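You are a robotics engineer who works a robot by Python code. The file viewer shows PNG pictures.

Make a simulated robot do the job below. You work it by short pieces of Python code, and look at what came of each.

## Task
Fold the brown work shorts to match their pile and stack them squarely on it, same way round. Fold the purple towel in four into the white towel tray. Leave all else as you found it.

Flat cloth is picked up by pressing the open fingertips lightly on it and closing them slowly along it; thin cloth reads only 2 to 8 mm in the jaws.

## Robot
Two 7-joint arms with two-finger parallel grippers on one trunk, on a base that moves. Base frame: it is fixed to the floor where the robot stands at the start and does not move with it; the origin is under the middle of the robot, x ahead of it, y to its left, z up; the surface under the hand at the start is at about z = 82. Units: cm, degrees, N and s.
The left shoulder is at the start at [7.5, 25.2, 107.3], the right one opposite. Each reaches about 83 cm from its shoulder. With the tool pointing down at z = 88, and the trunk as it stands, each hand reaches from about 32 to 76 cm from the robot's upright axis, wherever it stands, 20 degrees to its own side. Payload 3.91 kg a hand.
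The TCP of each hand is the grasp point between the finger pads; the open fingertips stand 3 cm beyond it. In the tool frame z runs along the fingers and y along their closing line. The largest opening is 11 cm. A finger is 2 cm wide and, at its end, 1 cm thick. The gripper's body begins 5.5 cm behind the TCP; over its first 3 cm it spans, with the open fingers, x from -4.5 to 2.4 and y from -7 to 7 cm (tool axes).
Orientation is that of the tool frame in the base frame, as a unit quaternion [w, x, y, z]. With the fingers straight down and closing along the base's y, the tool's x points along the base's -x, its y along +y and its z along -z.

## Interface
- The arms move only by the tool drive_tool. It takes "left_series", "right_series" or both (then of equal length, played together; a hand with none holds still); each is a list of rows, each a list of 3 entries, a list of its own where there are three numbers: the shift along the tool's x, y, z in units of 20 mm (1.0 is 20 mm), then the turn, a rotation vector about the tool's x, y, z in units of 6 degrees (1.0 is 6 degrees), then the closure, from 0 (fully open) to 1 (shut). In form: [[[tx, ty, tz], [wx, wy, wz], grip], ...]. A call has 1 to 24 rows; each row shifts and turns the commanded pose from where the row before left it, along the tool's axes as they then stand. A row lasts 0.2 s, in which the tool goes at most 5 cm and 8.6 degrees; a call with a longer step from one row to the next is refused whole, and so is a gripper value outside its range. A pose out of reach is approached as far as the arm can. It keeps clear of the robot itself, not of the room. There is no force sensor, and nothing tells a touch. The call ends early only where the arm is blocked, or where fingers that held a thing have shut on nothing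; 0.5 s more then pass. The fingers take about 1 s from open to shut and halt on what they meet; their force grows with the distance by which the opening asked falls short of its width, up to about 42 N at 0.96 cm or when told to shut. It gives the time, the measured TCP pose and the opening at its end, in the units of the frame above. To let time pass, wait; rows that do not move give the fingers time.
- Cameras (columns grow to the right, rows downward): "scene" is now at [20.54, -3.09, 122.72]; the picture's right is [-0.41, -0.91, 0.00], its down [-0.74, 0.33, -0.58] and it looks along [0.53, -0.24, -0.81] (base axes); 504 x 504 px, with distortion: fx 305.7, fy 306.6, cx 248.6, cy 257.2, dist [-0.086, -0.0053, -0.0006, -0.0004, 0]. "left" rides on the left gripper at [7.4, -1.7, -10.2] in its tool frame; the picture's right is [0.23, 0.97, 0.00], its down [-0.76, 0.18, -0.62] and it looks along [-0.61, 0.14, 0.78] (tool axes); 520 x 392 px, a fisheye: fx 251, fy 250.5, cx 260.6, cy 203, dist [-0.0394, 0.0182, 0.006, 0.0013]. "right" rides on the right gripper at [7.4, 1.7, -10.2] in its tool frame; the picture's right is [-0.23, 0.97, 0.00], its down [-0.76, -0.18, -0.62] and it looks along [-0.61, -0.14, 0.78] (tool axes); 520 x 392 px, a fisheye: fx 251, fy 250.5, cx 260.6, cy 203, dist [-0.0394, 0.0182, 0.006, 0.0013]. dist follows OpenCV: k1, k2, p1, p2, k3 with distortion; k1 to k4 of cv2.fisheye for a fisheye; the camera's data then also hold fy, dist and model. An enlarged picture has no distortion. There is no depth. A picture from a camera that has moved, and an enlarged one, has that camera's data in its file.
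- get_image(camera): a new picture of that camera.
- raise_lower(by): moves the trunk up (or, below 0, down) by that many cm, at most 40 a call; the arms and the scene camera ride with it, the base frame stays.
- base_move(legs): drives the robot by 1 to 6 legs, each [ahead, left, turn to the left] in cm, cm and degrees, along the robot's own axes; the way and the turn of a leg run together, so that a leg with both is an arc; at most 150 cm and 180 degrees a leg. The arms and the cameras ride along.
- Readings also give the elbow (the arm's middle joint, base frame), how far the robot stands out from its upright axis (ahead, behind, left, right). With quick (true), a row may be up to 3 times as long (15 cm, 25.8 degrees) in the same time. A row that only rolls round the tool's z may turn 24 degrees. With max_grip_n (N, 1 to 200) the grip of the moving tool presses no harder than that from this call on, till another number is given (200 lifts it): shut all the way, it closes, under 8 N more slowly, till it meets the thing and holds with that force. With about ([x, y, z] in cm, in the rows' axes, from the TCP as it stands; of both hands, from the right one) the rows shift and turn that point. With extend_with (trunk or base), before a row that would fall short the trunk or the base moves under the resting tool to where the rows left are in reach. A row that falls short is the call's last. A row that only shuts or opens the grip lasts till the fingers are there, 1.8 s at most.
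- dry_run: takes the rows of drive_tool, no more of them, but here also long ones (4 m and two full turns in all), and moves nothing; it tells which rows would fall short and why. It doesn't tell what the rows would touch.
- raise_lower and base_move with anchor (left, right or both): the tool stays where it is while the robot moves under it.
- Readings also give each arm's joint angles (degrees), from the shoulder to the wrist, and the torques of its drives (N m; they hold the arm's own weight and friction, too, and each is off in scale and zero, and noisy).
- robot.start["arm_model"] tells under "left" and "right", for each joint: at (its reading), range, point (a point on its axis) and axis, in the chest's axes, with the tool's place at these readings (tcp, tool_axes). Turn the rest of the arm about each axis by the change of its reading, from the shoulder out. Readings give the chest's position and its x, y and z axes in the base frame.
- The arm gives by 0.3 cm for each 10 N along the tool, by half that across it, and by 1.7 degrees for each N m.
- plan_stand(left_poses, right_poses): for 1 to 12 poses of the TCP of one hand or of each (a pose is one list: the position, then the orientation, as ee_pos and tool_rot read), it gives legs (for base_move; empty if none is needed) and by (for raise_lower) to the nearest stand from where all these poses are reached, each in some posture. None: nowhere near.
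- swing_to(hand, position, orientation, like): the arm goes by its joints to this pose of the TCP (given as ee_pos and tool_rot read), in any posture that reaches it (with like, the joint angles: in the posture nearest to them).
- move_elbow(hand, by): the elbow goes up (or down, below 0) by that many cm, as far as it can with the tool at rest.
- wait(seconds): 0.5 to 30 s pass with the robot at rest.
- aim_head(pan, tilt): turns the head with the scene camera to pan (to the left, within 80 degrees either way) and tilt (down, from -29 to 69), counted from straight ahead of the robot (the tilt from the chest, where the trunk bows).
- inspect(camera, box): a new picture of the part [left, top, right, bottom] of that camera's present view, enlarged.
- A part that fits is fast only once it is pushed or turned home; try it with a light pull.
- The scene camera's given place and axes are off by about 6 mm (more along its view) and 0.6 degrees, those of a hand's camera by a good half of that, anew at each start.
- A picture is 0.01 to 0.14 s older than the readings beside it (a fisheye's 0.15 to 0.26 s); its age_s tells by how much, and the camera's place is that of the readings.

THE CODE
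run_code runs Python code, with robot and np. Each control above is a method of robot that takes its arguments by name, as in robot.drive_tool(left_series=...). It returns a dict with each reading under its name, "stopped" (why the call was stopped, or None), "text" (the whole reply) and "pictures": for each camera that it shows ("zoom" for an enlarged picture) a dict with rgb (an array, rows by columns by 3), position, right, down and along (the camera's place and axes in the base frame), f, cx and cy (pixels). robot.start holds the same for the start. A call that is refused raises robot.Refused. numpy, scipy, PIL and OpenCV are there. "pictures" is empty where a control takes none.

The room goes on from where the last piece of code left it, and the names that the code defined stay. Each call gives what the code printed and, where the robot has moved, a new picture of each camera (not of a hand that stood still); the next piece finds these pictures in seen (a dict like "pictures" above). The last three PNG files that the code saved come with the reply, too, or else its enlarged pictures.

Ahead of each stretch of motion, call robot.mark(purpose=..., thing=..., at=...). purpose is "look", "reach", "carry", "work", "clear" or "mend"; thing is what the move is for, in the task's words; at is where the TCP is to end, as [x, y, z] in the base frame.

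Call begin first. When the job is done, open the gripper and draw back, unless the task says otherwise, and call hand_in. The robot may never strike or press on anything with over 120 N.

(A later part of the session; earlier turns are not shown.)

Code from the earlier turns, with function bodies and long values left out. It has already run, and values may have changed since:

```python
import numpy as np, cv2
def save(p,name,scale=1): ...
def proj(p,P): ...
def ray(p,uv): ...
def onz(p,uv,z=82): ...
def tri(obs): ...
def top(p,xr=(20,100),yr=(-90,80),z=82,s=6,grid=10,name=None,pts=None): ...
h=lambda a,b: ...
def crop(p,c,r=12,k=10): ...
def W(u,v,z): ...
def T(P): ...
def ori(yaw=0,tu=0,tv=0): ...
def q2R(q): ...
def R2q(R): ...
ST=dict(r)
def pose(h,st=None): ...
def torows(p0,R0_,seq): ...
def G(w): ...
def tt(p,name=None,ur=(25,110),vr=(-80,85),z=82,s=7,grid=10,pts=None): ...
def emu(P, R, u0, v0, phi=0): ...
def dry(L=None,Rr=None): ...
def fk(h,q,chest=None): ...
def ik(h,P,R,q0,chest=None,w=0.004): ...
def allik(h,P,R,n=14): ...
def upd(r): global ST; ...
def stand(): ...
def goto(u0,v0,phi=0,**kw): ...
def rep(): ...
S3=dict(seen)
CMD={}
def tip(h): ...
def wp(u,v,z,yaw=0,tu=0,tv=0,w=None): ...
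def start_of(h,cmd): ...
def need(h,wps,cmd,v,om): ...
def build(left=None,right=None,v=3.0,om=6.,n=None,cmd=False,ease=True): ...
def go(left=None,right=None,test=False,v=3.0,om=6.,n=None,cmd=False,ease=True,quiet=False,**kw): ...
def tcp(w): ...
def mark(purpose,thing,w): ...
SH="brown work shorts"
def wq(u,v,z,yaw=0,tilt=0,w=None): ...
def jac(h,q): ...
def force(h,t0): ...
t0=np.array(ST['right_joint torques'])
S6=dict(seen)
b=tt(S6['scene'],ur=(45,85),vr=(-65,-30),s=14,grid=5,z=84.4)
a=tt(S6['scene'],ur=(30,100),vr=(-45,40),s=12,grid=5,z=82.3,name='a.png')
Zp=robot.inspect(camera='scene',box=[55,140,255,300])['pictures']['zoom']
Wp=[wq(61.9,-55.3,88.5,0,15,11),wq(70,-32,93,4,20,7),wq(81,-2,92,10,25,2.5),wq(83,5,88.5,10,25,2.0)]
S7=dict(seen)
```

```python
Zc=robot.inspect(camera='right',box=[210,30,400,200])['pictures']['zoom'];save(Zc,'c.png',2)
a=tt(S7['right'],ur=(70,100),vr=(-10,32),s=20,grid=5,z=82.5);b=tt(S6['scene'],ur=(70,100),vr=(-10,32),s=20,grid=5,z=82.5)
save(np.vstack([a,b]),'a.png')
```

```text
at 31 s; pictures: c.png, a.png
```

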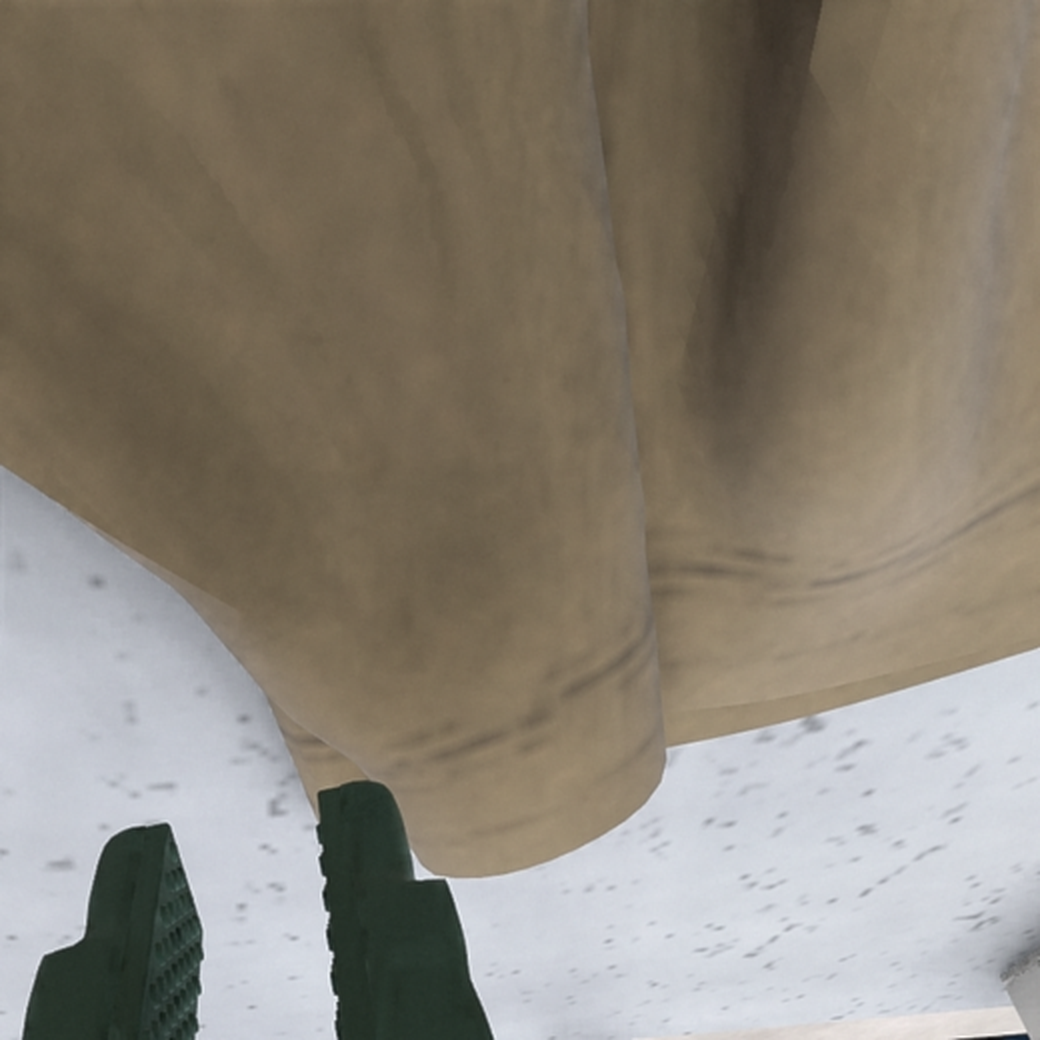

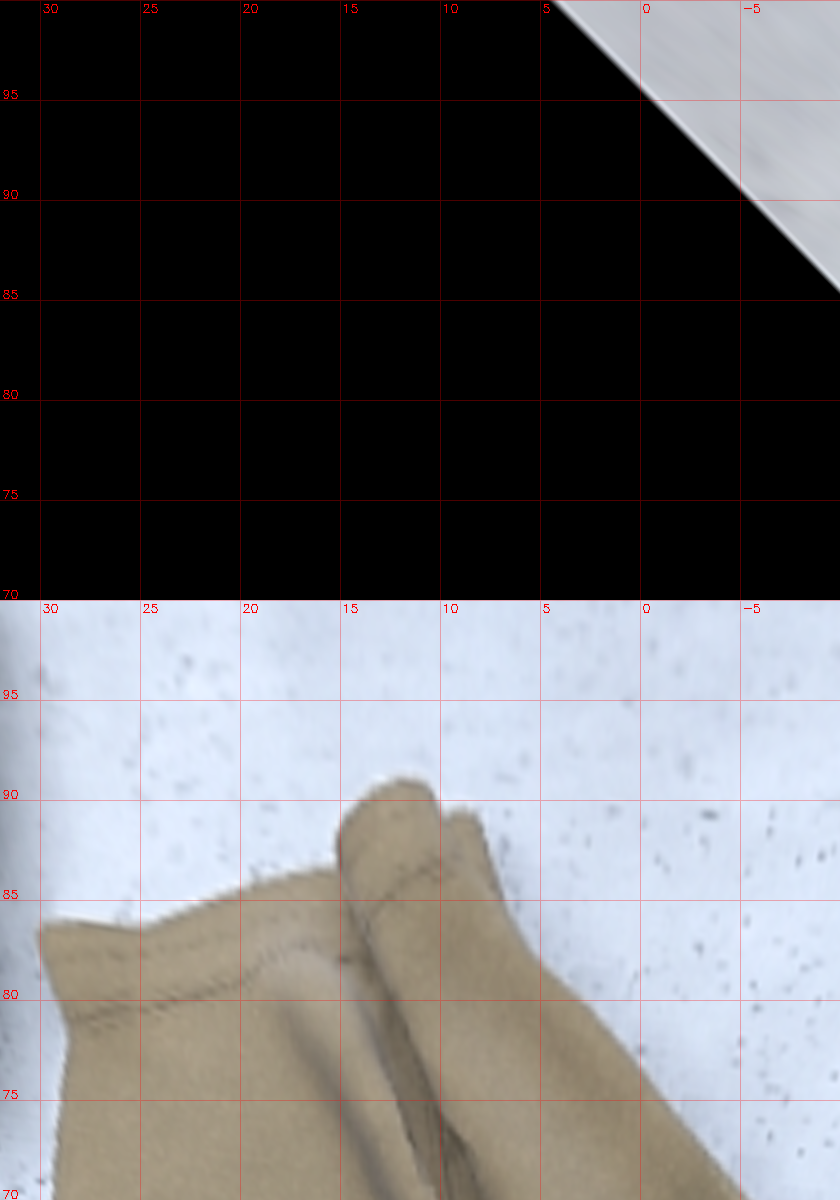

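```python
S7=dict(seen)
a=tt(S7['right'],ur=(70,100),vr=(-10,32),s=20,grid=5,z=82.8,name='a.png',pts=[(80,4.9)])
t0=np.array(ST['right_joint torques'])
go(right=[wq(80.5,4.9,85,10,25,0.3),wq(80.2,4.9,82.4,10,25,0.3)],v=1.3,cmd=True)
print(force('right',t0))
```

```text
right rows 7 tip [80.1   4.94 82.66] err [-0.11  0.02  0.25] ang 0.4 w 0.25 q [122.5, 5.9, -99.8, 71.8, 71.7, -67.5, 61.8] tq [17.81, 1.12, 6.07, -0.09, 0.1, 0.02, 0.22]
[ 0.57 -0.7   4.7 ]
at 33 s; pictures: scene, right, a.png
```

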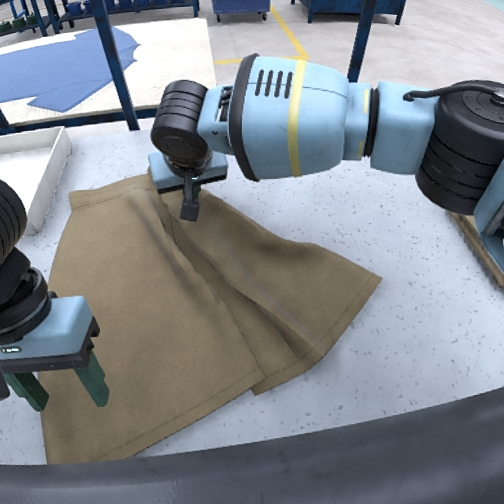

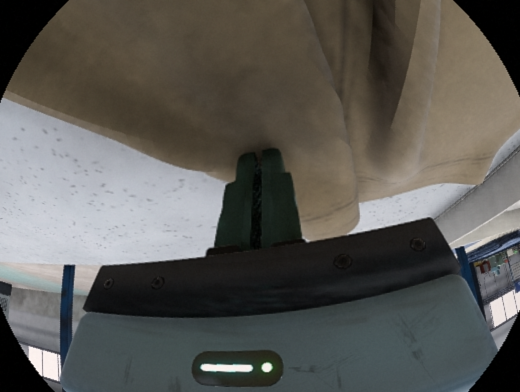

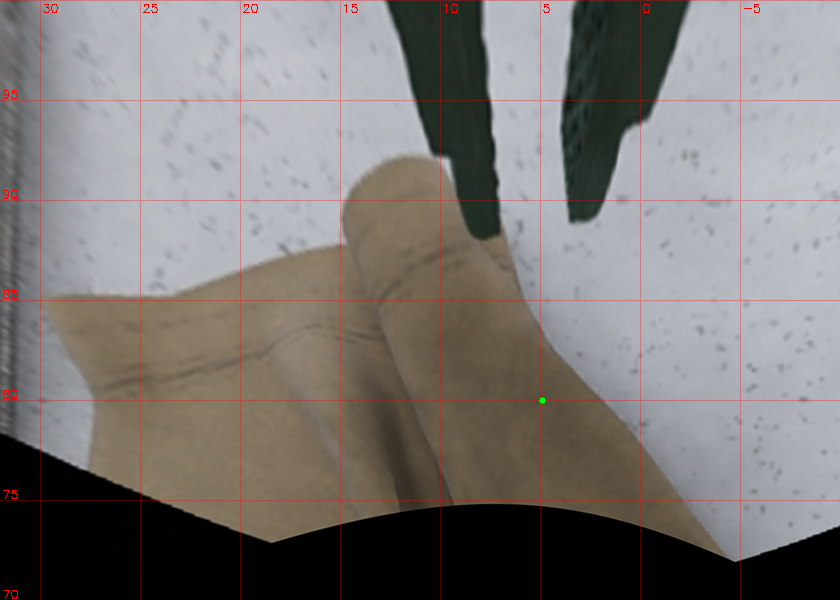

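```python
mark("mend",SH,wq(80,-27,82.2,0,25))
go(right=[wq(80.8,3,82.2,9,25),wq(82.5,-6,82.2,5,25),wq(82,-16,82.2,0,25)],v=1.8,cmd=True)
```

```text
right rows 13 tip [ 81.99 -15.7   82.53] err [-0.02  0.26  0.32] ang 0.9 w 0.25 q [123.5, 32.7, -101.6, 85.6, 71.1, -64.8, 59.3] tq [15.27, 2.24, 4.53, -0.74, -0.03, -0.65, 0.15]
at 36 s; pictures: scene, right
```

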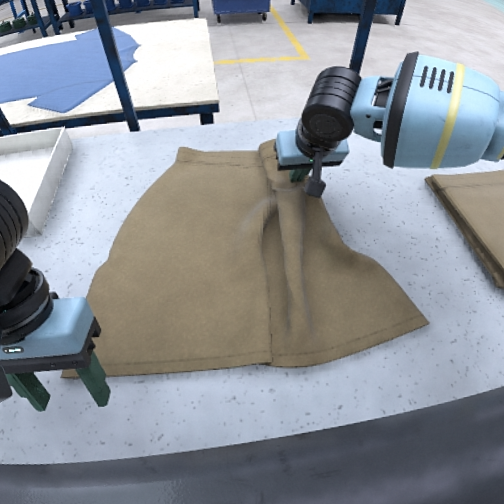

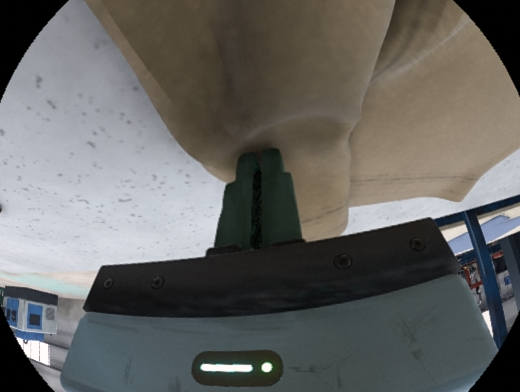

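```python
S8=dict(seen)
a=tt(S8['scene'],ur=(35,100),vr=(-45,35),s=12,grid=5,z=82.3,name='a.png')
Zp=robot.inspect(camera='scene',box=[200,125,390,315])['pictures']['zoom'];save(Zp,'b.png',2)
Zc=robot.inspect(camera='right',box=[170,20,440,260])['pictures']['zoom'];save(Zc,'c.png',2)
```

```text
at 36 s; pictures: a.png, b.png, c.png
```

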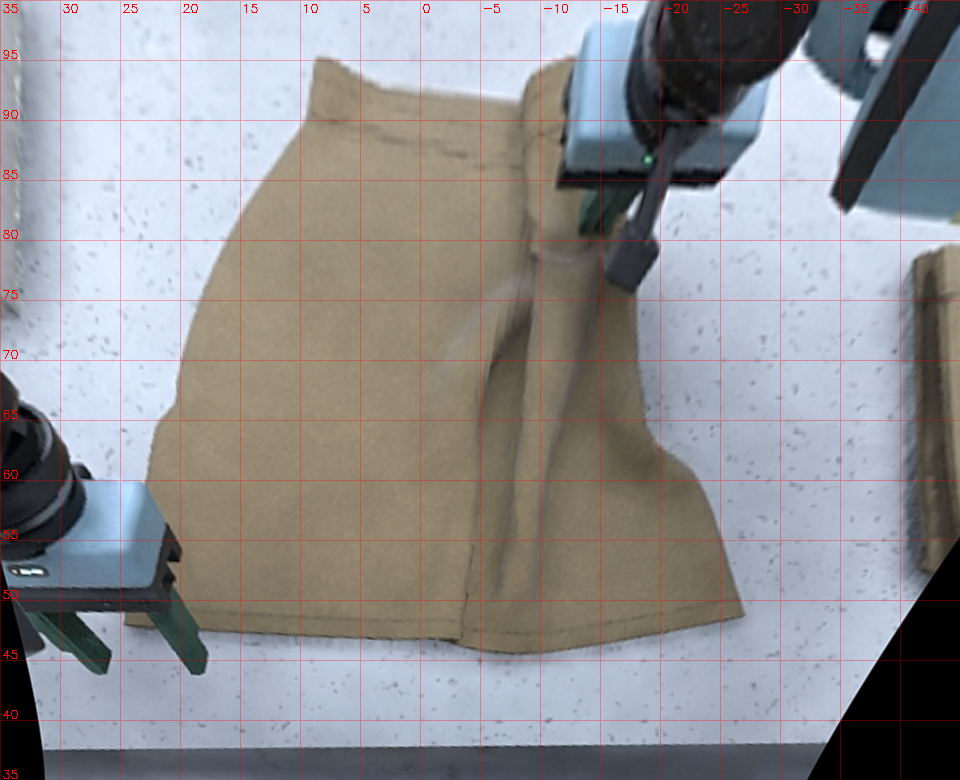

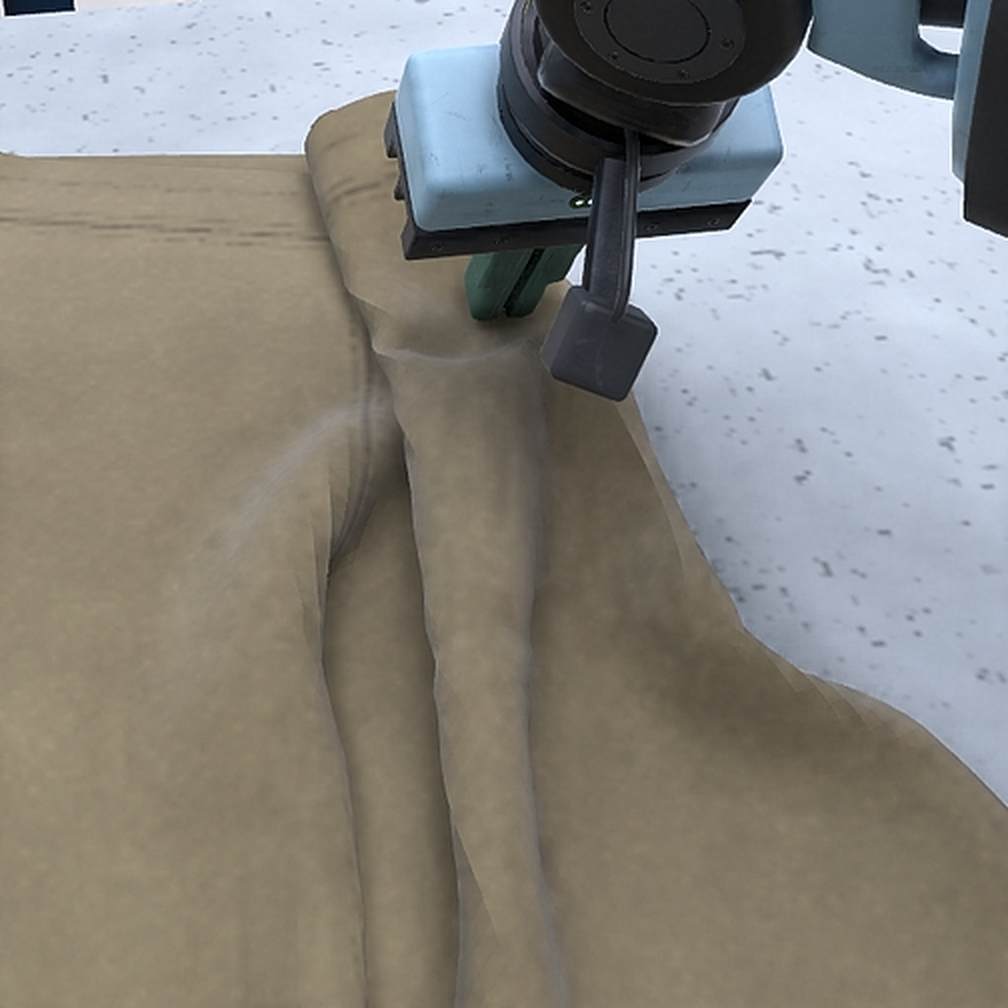

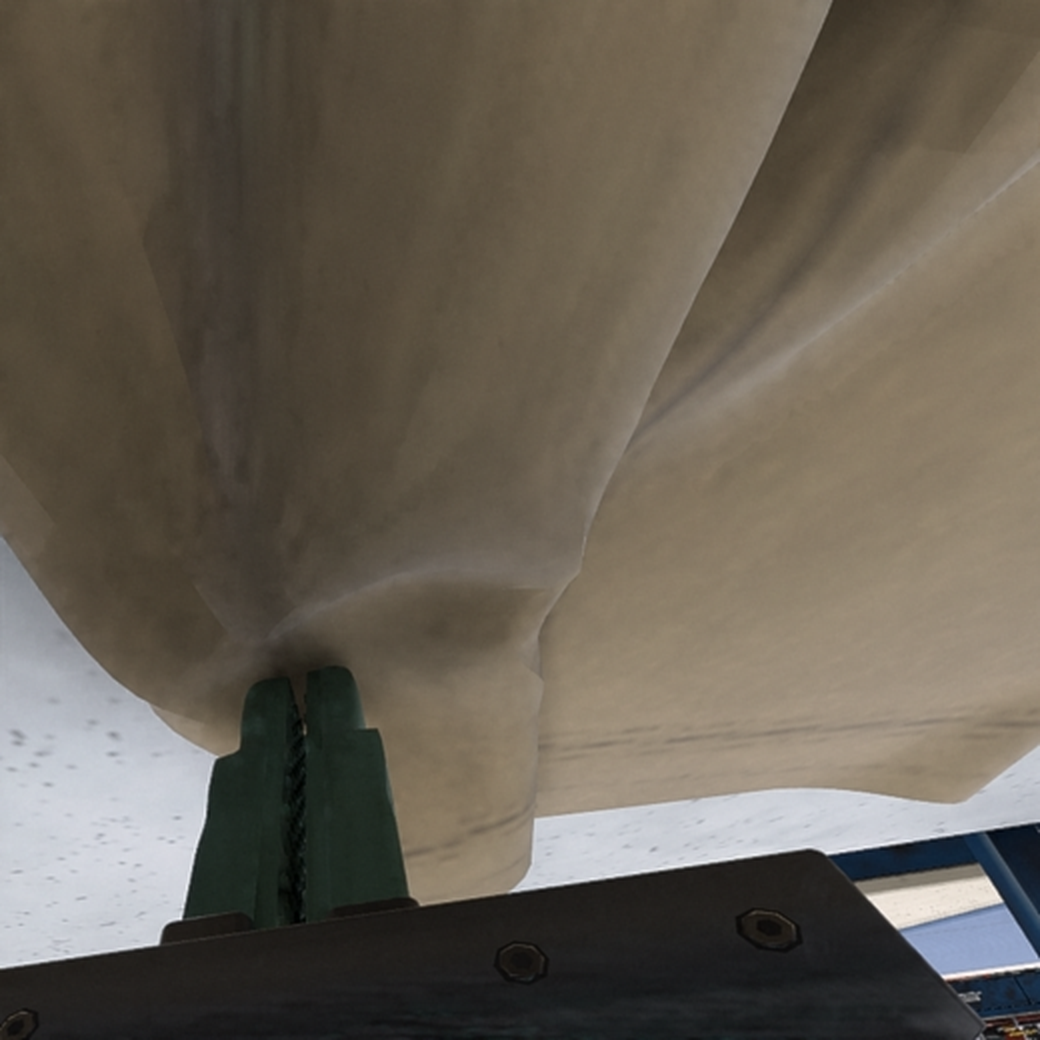

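```python
L=[wq(52,19,89,-25,0,9),wq(70,15,87,-85,0,11),wq(72,14.5,84.5,-90,0,11),wq(72,14.5,82.1,-90,0,11)]
Rr=[wq(81.5,-16.2,89,0,25),wq(67,-17,88.5,0,15),wq(64,-17.1,85.5,0,10),wq(64,-17.1,82.2,0,10)]
go(left=L,right=Rr,test=True,cmd=True,om=7.5)
mark("mend",SH,Rr[-1])
go(left=L,right=Rr,cmd=True,om=7.,v=2.4)
```

```text
DRY 16 every row is in reach
left rows 18 tip [72.   14.44 82.38] err [-0.01 -0.06  0.28] ang 0.2 w 11.0 q [119.4, 25.2, -91.9, 83.9, 88.2, -86.9, -31.8] tq [12.52, -1.94, 6.5, 0.32, -0.06, -0.1, 0.23]
right rows 18 tip [ 63.97 -17.21  82.1 ] err [-0.04 -0.13 -0.1 ] ang 0.3 w 0.25 q [126.7, 46.4, -102.7, 117.5, 79.3, -77.0, 72.9] tq [14.74, 0.13, 7.03, 0.1, -0.05, 0.05, 0.2]
at 40 s; pictures: scene, right, left
```

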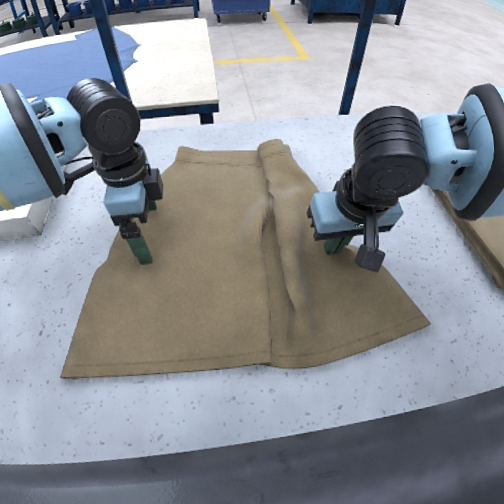

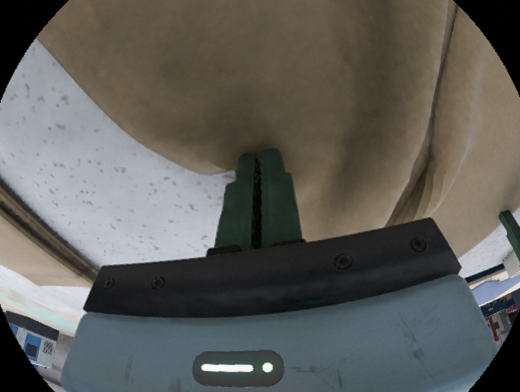

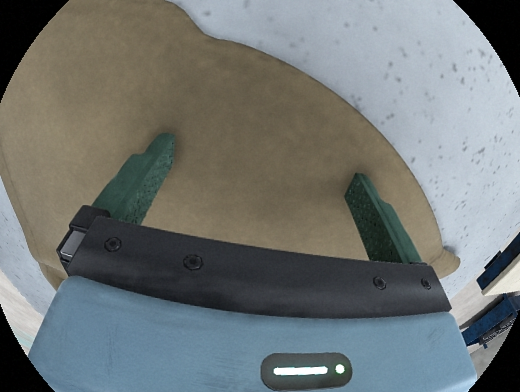

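```python
go(left=[wq(72,14.5,82.0,-90,0)],right=[wq(64,-17.1,81.6,0,10)],n=2,cmd=True)
mark("mend",SH,wq(59.5,-32,81.6,0,10))
go(left=[wq(65.4,17.4,82.0,-86.3,0)],right=[wq(59.5,-32,81.6,-12,10)],v=1.3,cmd=True)
```

```text
left rows 2 tip [71.99 14.44 82.38] err [-0.02 -0.06  0.38] ang 0.2 w 11.0 q [119.4, 25.1, -91.9, 83.7, 88.1, -86.9, -31.8] tq [12.2, -2.19, 6.0, 0.33, 0.11, -0.17, 0.23]
right rows 2 tip [ 63.96 -17.19  81.97] err [-0.06 -0.1   0.37] ang 0.4 w 0.25 q [126.5, 46.4, -102.7, 117.5, 78.9, -76.9, 73.0] tq [11.19, 0.44, 4.6, 0.35, 0.13, 0.17, 0.14]
left rows 13 tip [65.42 17.25 82.37] err [ 0.01 -0.12  0.37] ang 0.6 w 11.0 q [119.7, 35.5, -92.6, 102.9, 87.7, -86.2, -19.5] tq [10.55, 1.64, 4.89, 0.78, 0.09, -0.96, 0.22]
right rows 13 tip [ 59.7  -31.71  81.95] err [0.18 0.24 0.35] ang 1.0 w 0.22 q [127.1, 72.6, -103.5, 125.5, 77.4, -77.4, 66.3] tq [6.42, 3.15, 2.67, -1.65, -0.4, -1.53, 0.11]
at 43 s; pictures: scene, right, left
```

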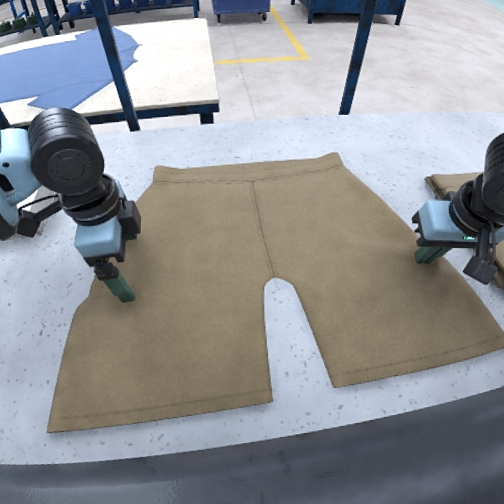

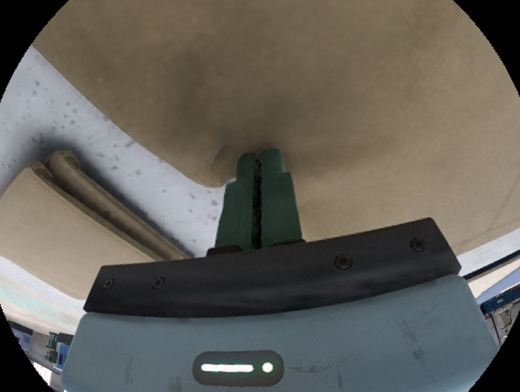

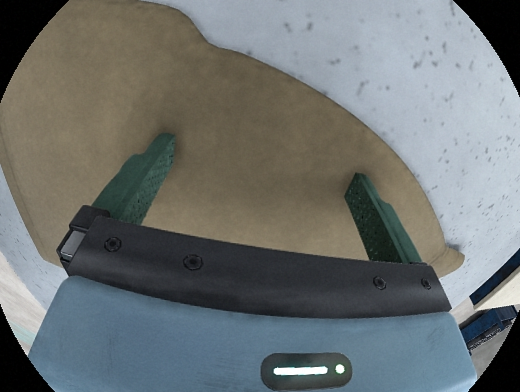

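```python
mark("reach",SH,wp(44.3,21,82,0,-20))
go(left=[wq(65.2,17.5,86,-84,0),wq(58,21,90,-55,0,9)],right=[wq(59.8,-31.6,86,-10,10,1),wq(67,-26,91,-4,16,3.5)],cmd=True,v=2.6,om=7)
```

```text
left rows 7 tip [57.93 21.05 90.07] err [-0.07  0.05  0.07] ang 0.1 w 8.93 q [127.2, 46.8, -88.1, 121.0, 96.6, -93.2, 19.1] tq [11.17, -2.57, 7.24, -0.37, 0.14, -0.28, 0.21]
right rows 7 tip [ 67.1  -26.07  90.77] err [ 0.1  -0.09 -0.22] ang 0.5 w 3.53 q [136.1, 58.8, -99.7, 115.9, 84.3, -81.4, 61.5] tq [14.34, -1.5, 8.4, -1.13, -0.34, 0.21, 0.21]
at 45 s; pictures: scene, right, left
```

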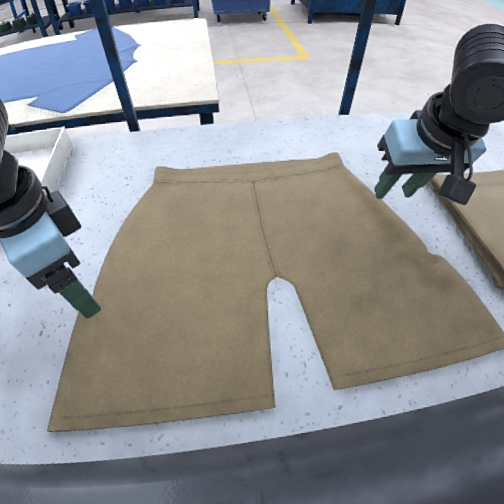

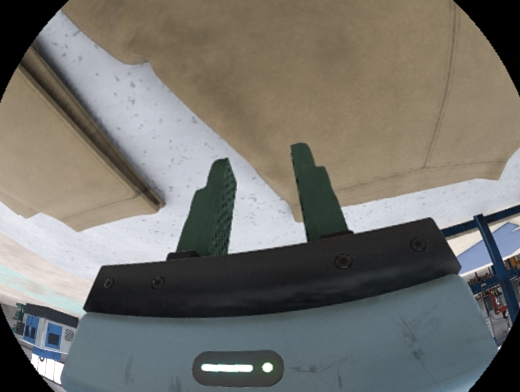

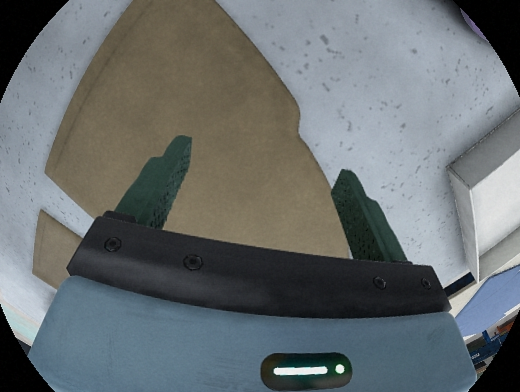

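```python
S9=dict(seen)
a=tt(S9['scene'],ur=(35,95),vr=(-50,35),s=14,grid=5,z=82.2,name='a.png')
a=tt(S9['left'],ur=(35,95),vr=(-30,35),s=10,grid=5,z=82.2);b=tt(S9['right'],ur=(35,95),vr=(-60,20),s=10,grid=5,z=82.2)
save(np.hstack([a,b]),'b.png')
```

```text
at 45 s; pictures: a.png, b.png
```

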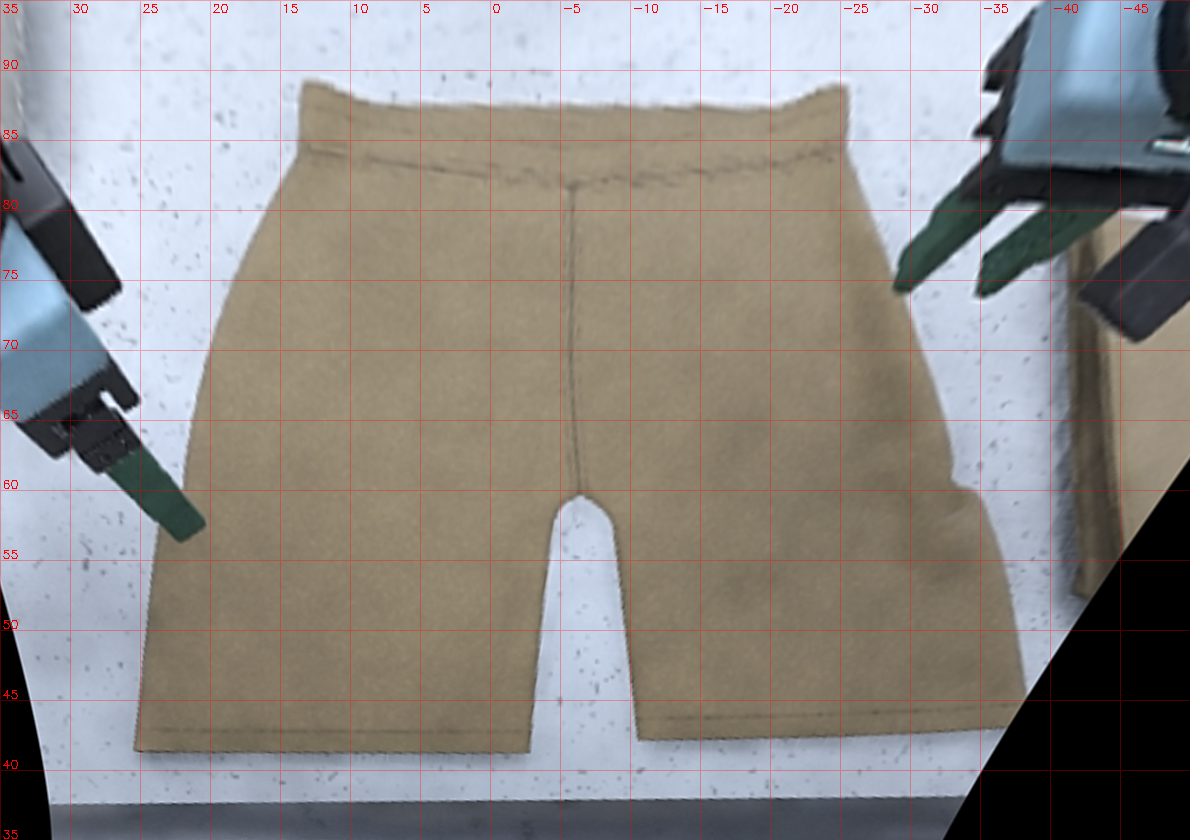

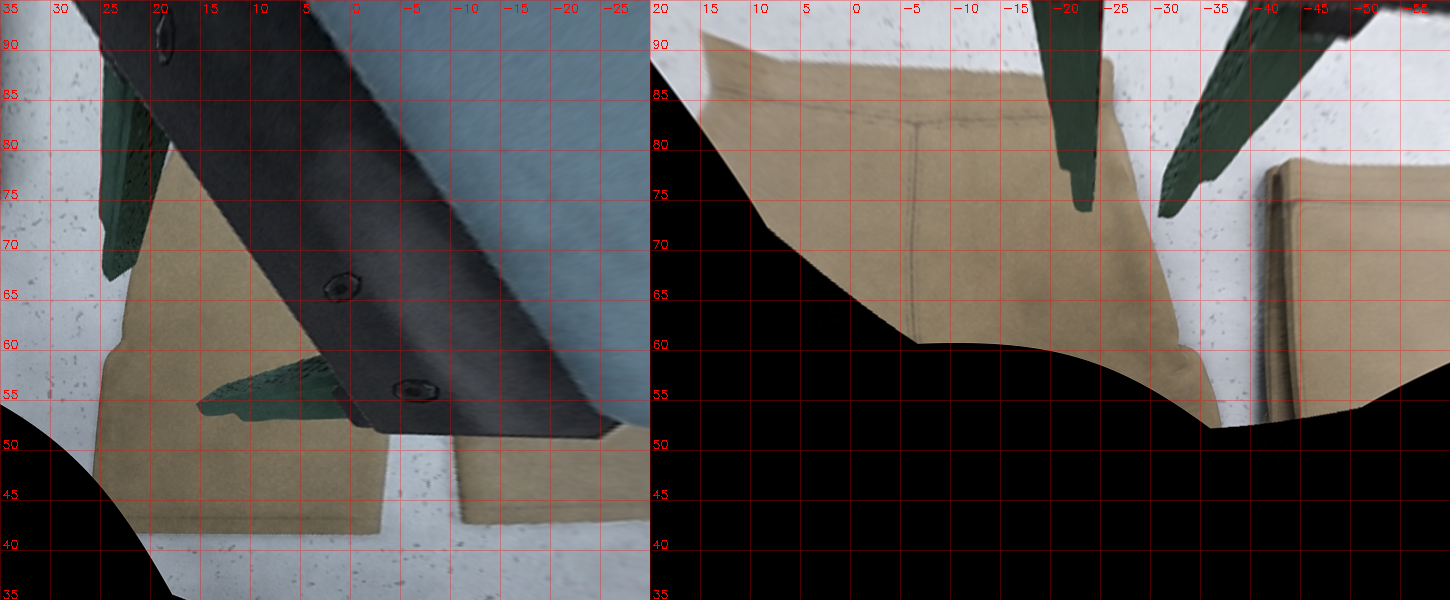

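```python
L=[wp(50,21,89,-25,-10,0,7),wp(45.3,21,86.5,0,-18,0,6),wp(44.6,21,84.2,0,-18,0,6),wp(44.6,21,82.3,0,-18,0,6)]
Rr=[wp(78,-6,91,0,24,0,5),wp(84.3,8.2,87.5,0,28,0,6),wp(85,9.5,84.5,0,28,0,6),wp(85,9.5,82.1,0,28,0,6)]
go(left=L,right=Rr,test=True,cmd=True)
mark("reach",SH,Rr[-1])
go(left=L,right=Rr,cmd=True,v=2.7)
```

```text
DRY 16 every row is in reach
left rows 18 tip [44.52 21.   82.57] err [-0.08  0.01  0.27] ang 0.2 w 5.99 q [120.3, 50.3, -96.7, 134.7, 101.8, -87.0, 83.3] tq [8.28, -1.6, 5.39, 1.03, 0.01, -0.24, 0.25]
right rows 18 tip [84.81  9.56 82.48] err [-0.2   0.05  0.37] ang 0.4 w 5.91 q [119.7, -11.1, -99.9, 43.2, 71.0, -66.7, 60.9] tq [15.41, 1.23, 3.74, -0.15, 0.51, -0.14, 0.36]
at 50 s; pictures: scene, right, left
```

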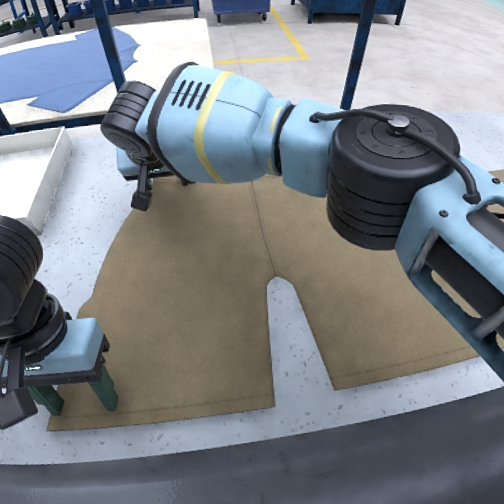

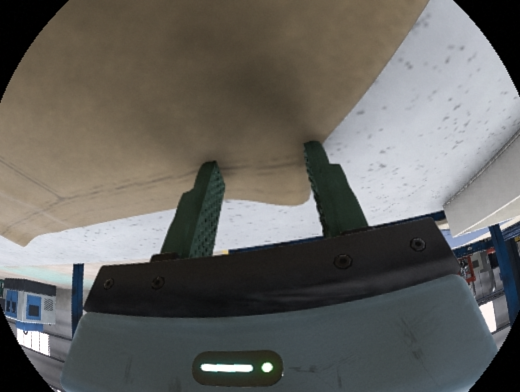

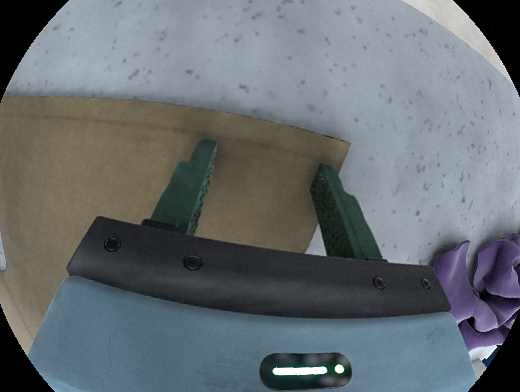

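```python
go(left=[wp(44.6,18.3,82.3,0,-18,0,0)],right=[wp(85,6.8,82.1,0,28,0,0)],n=11,cmd=True,ease=False)
```

```text
left rows 11 tip [44.61 18.29 82.59] err [-0.   -0.01  0.3 ] ang 0.2 w 0.42 q [121.0, 44.7, -97.1, 133.4, 102.3, -85.4, 87.1] tq [9.05, -2.47, 5.67, 0.97, 0.23, 0.02, 0.26]
right rows 11 tip [84.83  6.98 82.45] err [-0.17  0.15  0.35] ang 0.7 w 0.84 q [121.1, -5.2, -101.4, 51.3, 71.8, -65.9, 63.1] tq [16.96, 2.02, 4.3, -1.84, -0.11, -0.38, 0.18]
at 53 s; pictures: scene, right, left
```

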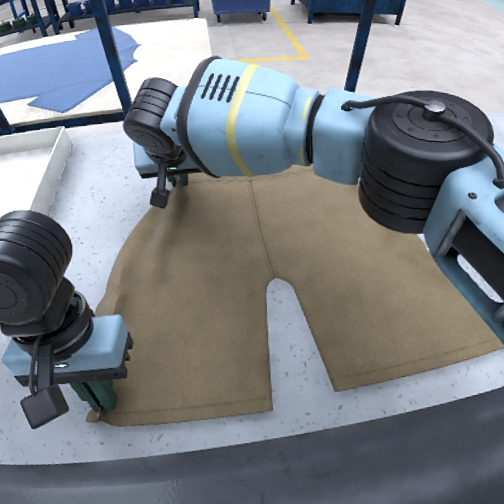

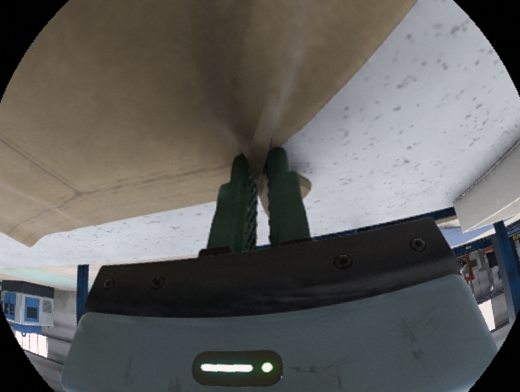

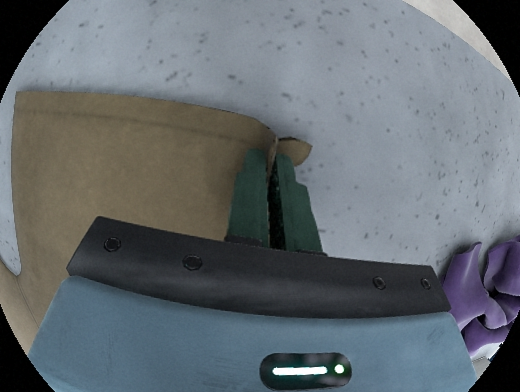

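```python
L=[wp(44.6,17.4,88,0,-18),wp(44.8,13,94.5,0,-19),wp(45,5,99,0,-20)]
Rr=[wp(85,6.3,85,0,28),wp(85,5.4,87.5,0,27),wp(85,4.1,89.3,0,26,3)]
go(left=L,right=Rr,test=True,cmd=True)
mark("work",SH,wp(46,-30.5,83.5,0,-20))
go(left=L,right=Rr,cmd=True,v=2.2)
```

```text
DRY 9 every row is in reach
left rows 12 tip [44.98  4.97 99.08] err [-0.03 -0.02  0.08] ang 0.3 w 0.42 q [137.6, 19.3, -83.4, 114.5, 128.3, -91.7, 97.6] tq [11.17, -1.11, 7.09, -1.27, 0.57, -0.26, 0.22]
right rows 12 tip [84.9   4.06 89.17] err [-0.1  -0.05 -0.13] ang 0.4 w 0.81 q [126.2, 1.8, -95.6, 57.8, 76.1, -71.3, 60.2] tq [21.66, 1.0, 7.09, -1.19, -0.5, 0.44, 0.19]
at 56 s; pictures: scene, right, left
```

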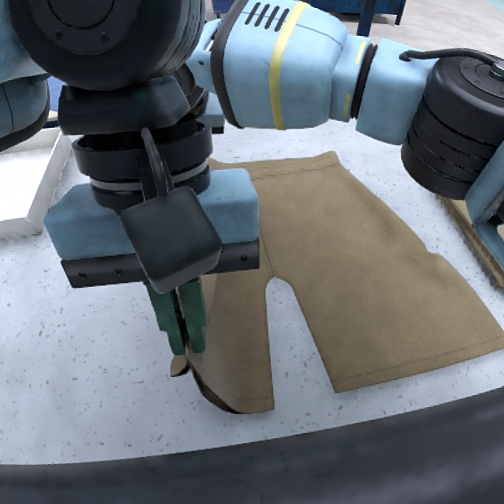

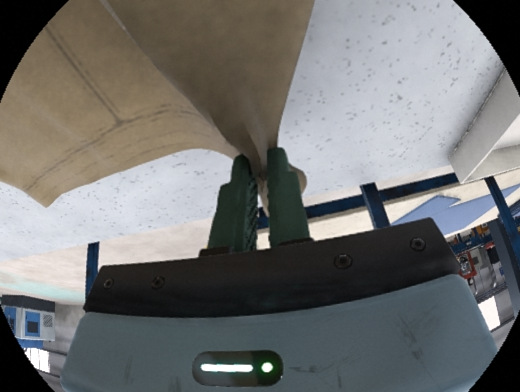

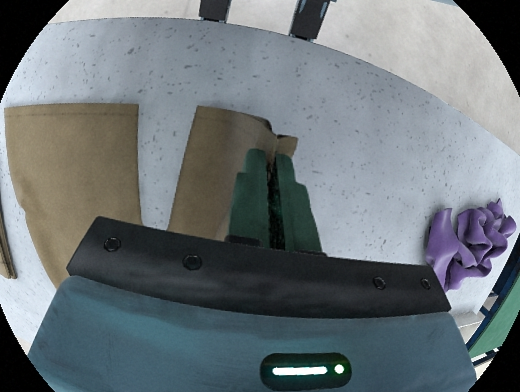

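```python
L=[wp(46,2.5,103.8,0,-20)]; Rr=[wp(85,3.9,89.6,0,26,5)]
d=go(left=L,right=Rr,test=True,cmd=True)
if 'every row' in d['text']:
    go(left=L,right=Rr,cmd=True,v=2.4)
    def strafe(dv,du=0):
        u0,v0,ph=stand(); old={h:pose(h) for h in CMD}
        r=goto(u0+du,v0+dv,ph)
        for h in CMD: CMD[h]=pose(h)
        print({h:(tip(h),ST[h+'_grip_width']) for h in CMD}); return r
    strafe(-19.5)
```

```text
DRY 3 every row is in reach
left rows 4 tip [ 45.98   2.47 103.87] err [-0.01 -0.04  0.07] ang 0.2 w 0.42 q [141.3, 14.2, -80.3, 105.2, 132.8, -96.5, 96.7] tq [11.8, 0.74, 7.41, -1.53, 0.66, -0.22, 0.23]
right rows 4 tip [84.89  3.82 89.47] err [-0.1  -0.09 -0.13] ang 0.5 w 0.81 q [126.9, 3.2, -96.2, 59.1, 78.1, -69.7, 60.6] tq [22.37, 1.55, 7.15, -1.08, -0.48, 0.46, 0.15]
stand (np.float64(14.33), np.float64(-17.81), np.float64(0.4)) t 59.7
{'left': (array([ 45.91, -17.  , 103.86]), 0.42), 'right': (array([ 84.79, -15.62,  89.46]), 0.81)}
at 60 s; pictures: scene, right, left
```

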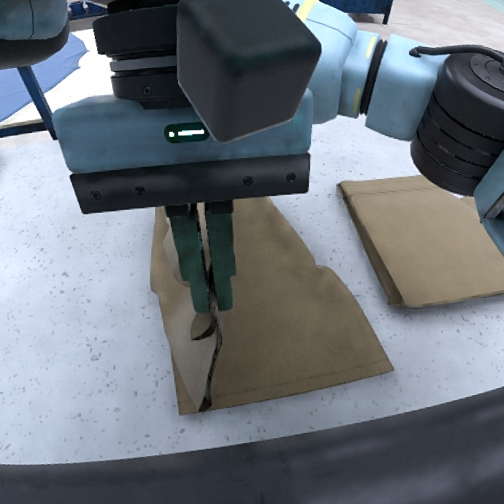

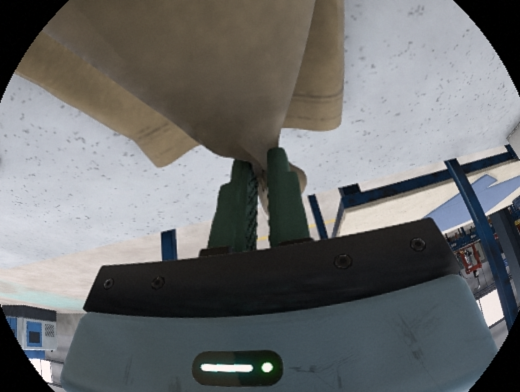

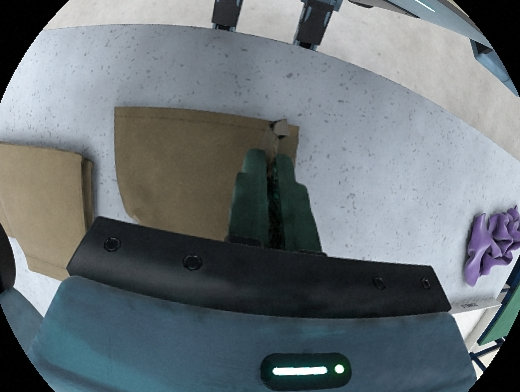

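```python
S10=dict(seen)
a=tt(S10['scene'],ur=(35,95),vr=(-70,10),s=12,grid=5,z=82.2,name='a.png')
a=tt(S10['left'],ur=(35,95),vr=(-50,10),s=10,grid=5,z=82.2);b=tt(S10['right'],ur=(35,95),vr=(-45,10),s=10,grid=5,z=82.4)
save(np.hstack([a,b]),'b.png')
L=[wp(46,-21,99,0,-20),wp(46,-26,92,0,-20),wp(46,-30.5,84.2,0,-18)]
Rr=[wp(85,-16.3,88.3,0,24,15),wp(85,-17.2,86.3,0,22,25),wp(85,-18,84.2,0,20,35)]
d=go(left=L,right=Rr,test=True,cmd=True)
```

```text
DRY 9 every row is in reach
at 60 s; pictures: scene, a.png, b.png
```

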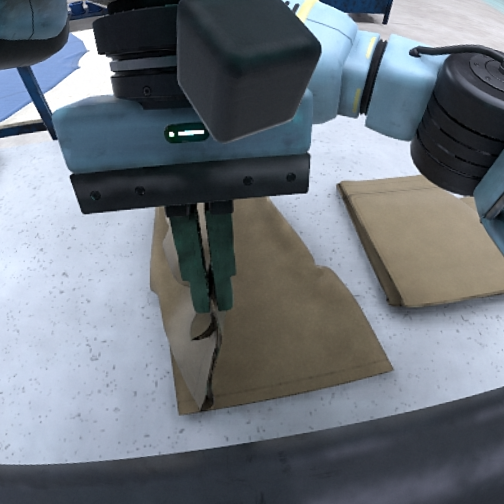

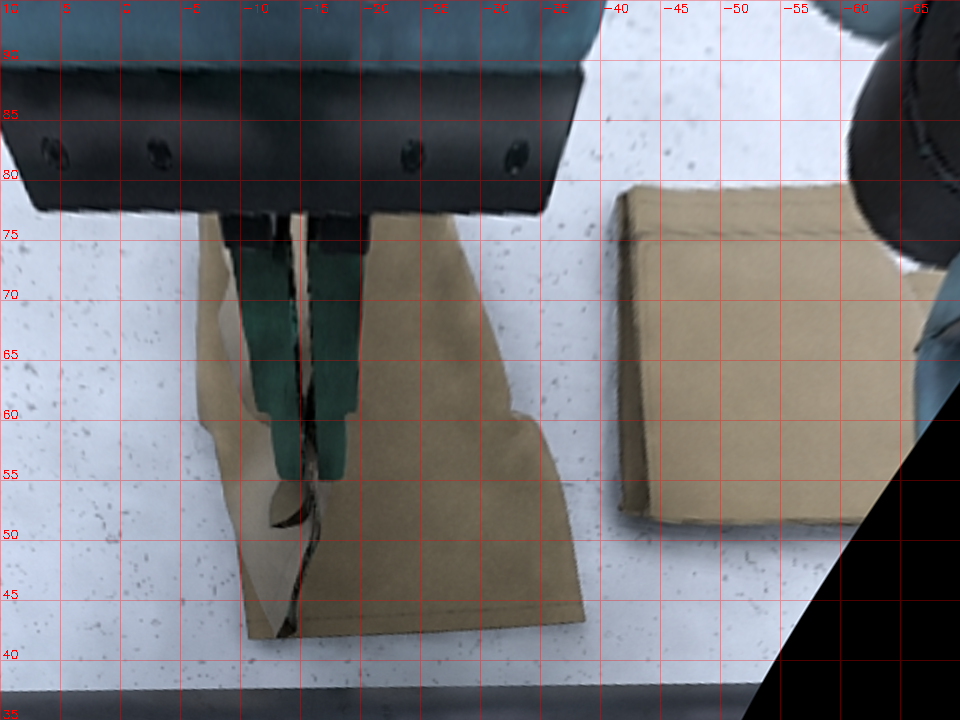

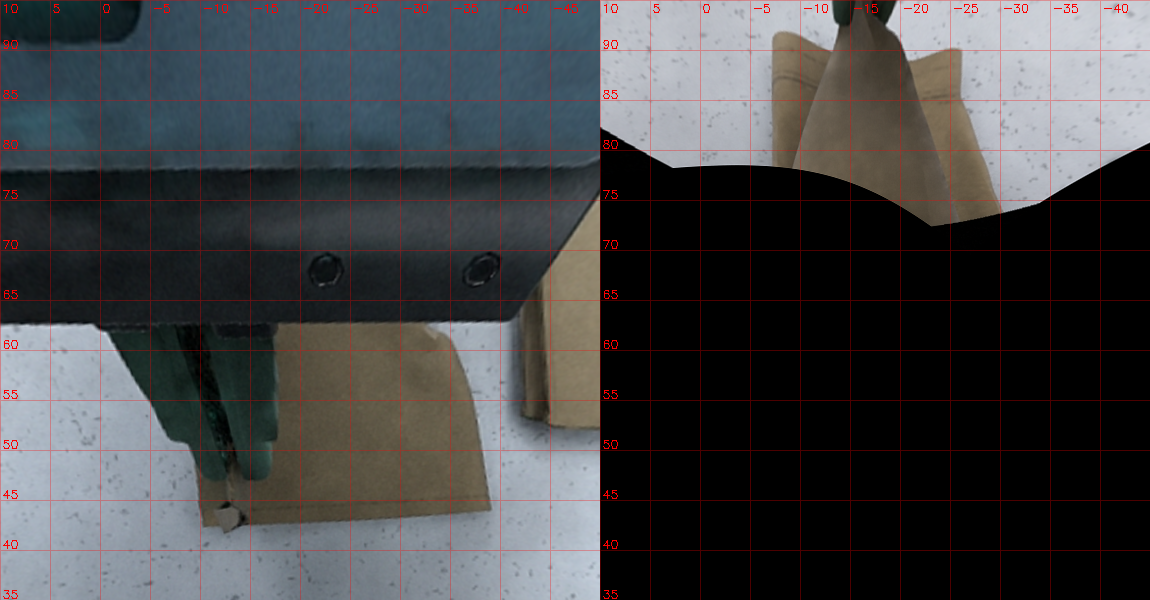

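```python
L=[wp(46,-17.8,100.5,0,-20),wp(46,-21.5,95,0,-20),wp(46.1,-26.5,89,0,-19),wp(46.2,-31,84.0,0,-18)]
Rr=[wp(84.9,-15.9,88.6,0,25,10),wp(84.9,-16.4,87.3,0,23,19),wp(84.9,-17.2,85.8,0,21,28),wp(84.9,-18,84.3,0,20,35)]
go(left=L,right=Rr,cmd=True,v=2.0)
```

```text
left rows 14 tip [ 46.27 -31.09  84.09] err [ 0.06 -0.09  0.1 ] ang 0.4 w 0.42 q [125.4, -9.6, -97.5, 89.3, 111.9, -79.9, 95.3] tq [11.72, -0.53, 7.49, 0.84, 0.48, -0.12, 0.2]
right rows 14 tip [ 84.88 -18.05  84.35] err [-0.03 -0.05  0.05] ang 0.2 w 0.81 q [112.3, 19.3, -84.6, 66.7, 89.2, -49.6, 51.0] tq [21.81, 0.78, 8.71, 1.49, 0.12, 0.87, 0.18]
at 64 s; pictures: scene, right, left
```

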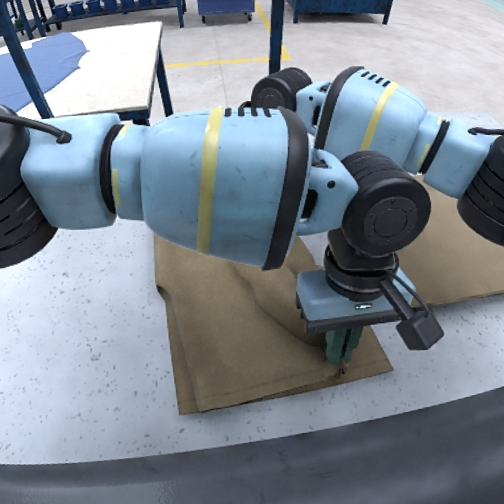

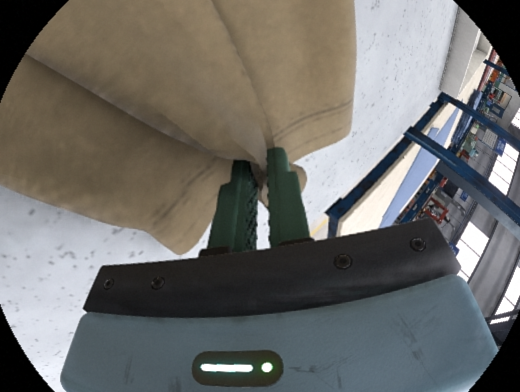

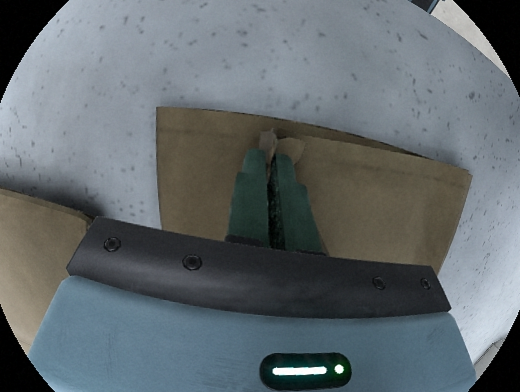

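```python
mark("clear",SH,wp(46.2,-34,84.2,0,-18))
go(left=[wp(46.2,-33.5,84.0,0,-18,0,5.5)],right=[wp(84.9,-20.5,84.6,0,20,18,5.5)],cmd=True,n=6)
```

```text
left rows 6 tip [ 46.21 -33.62  83.97] err [ 0.01 -0.12 -0.03] ang 0.3 w 5.46 q [123.9, -13.9, -96.0, 83.6, 110.9, -82.0, 94.7] tq [11.95, -1.22, 7.7, 0.24, 0.28, -0.16, 0.24]
right rows 6 tip [ 84.95 -20.55  84.57] err [ 0.05 -0.05 -0.03] ang 0.1 w 5.52 q [118.8, 15.4, -90.4, 64.5, 83.3, -61.4, 54.1] tq [22.11, 0.62, 7.58, 0.27, -0.09, 0.38, 0.14]
at 65 s; pictures: scene, right, left
```

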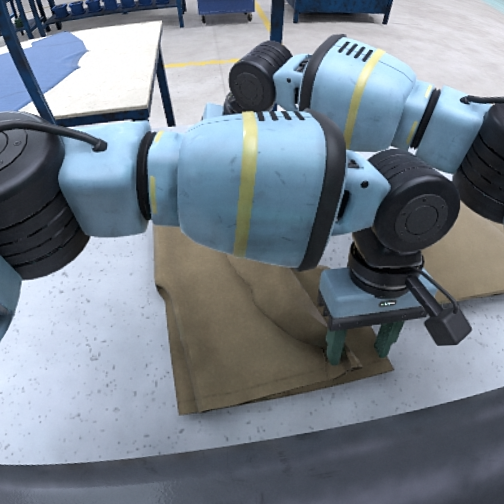

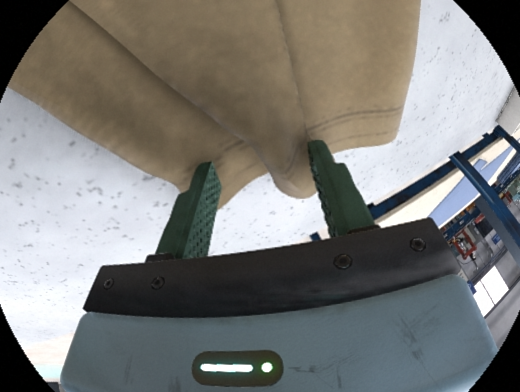

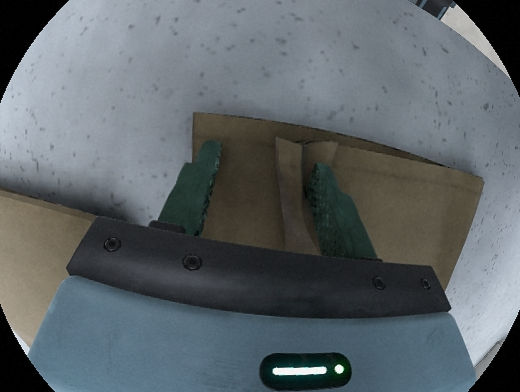

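```python
Za=robot.inspect(camera='left',box=[180,90,400,270])['pictures']['zoom'];save(Za,'a.png',2)
Zb=robot.inspect(camera='right',box=[160,40,420,250])['pictures']['zoom'];save(Zb,'b.png',2)
Zc=robot.inspect(camera='scene',box=[250,265,420,410])['pictures']['zoom'];save(Zc,'c.png',2)
```

```text
at 66 s; pictures: a.png, b.png, c.png
```

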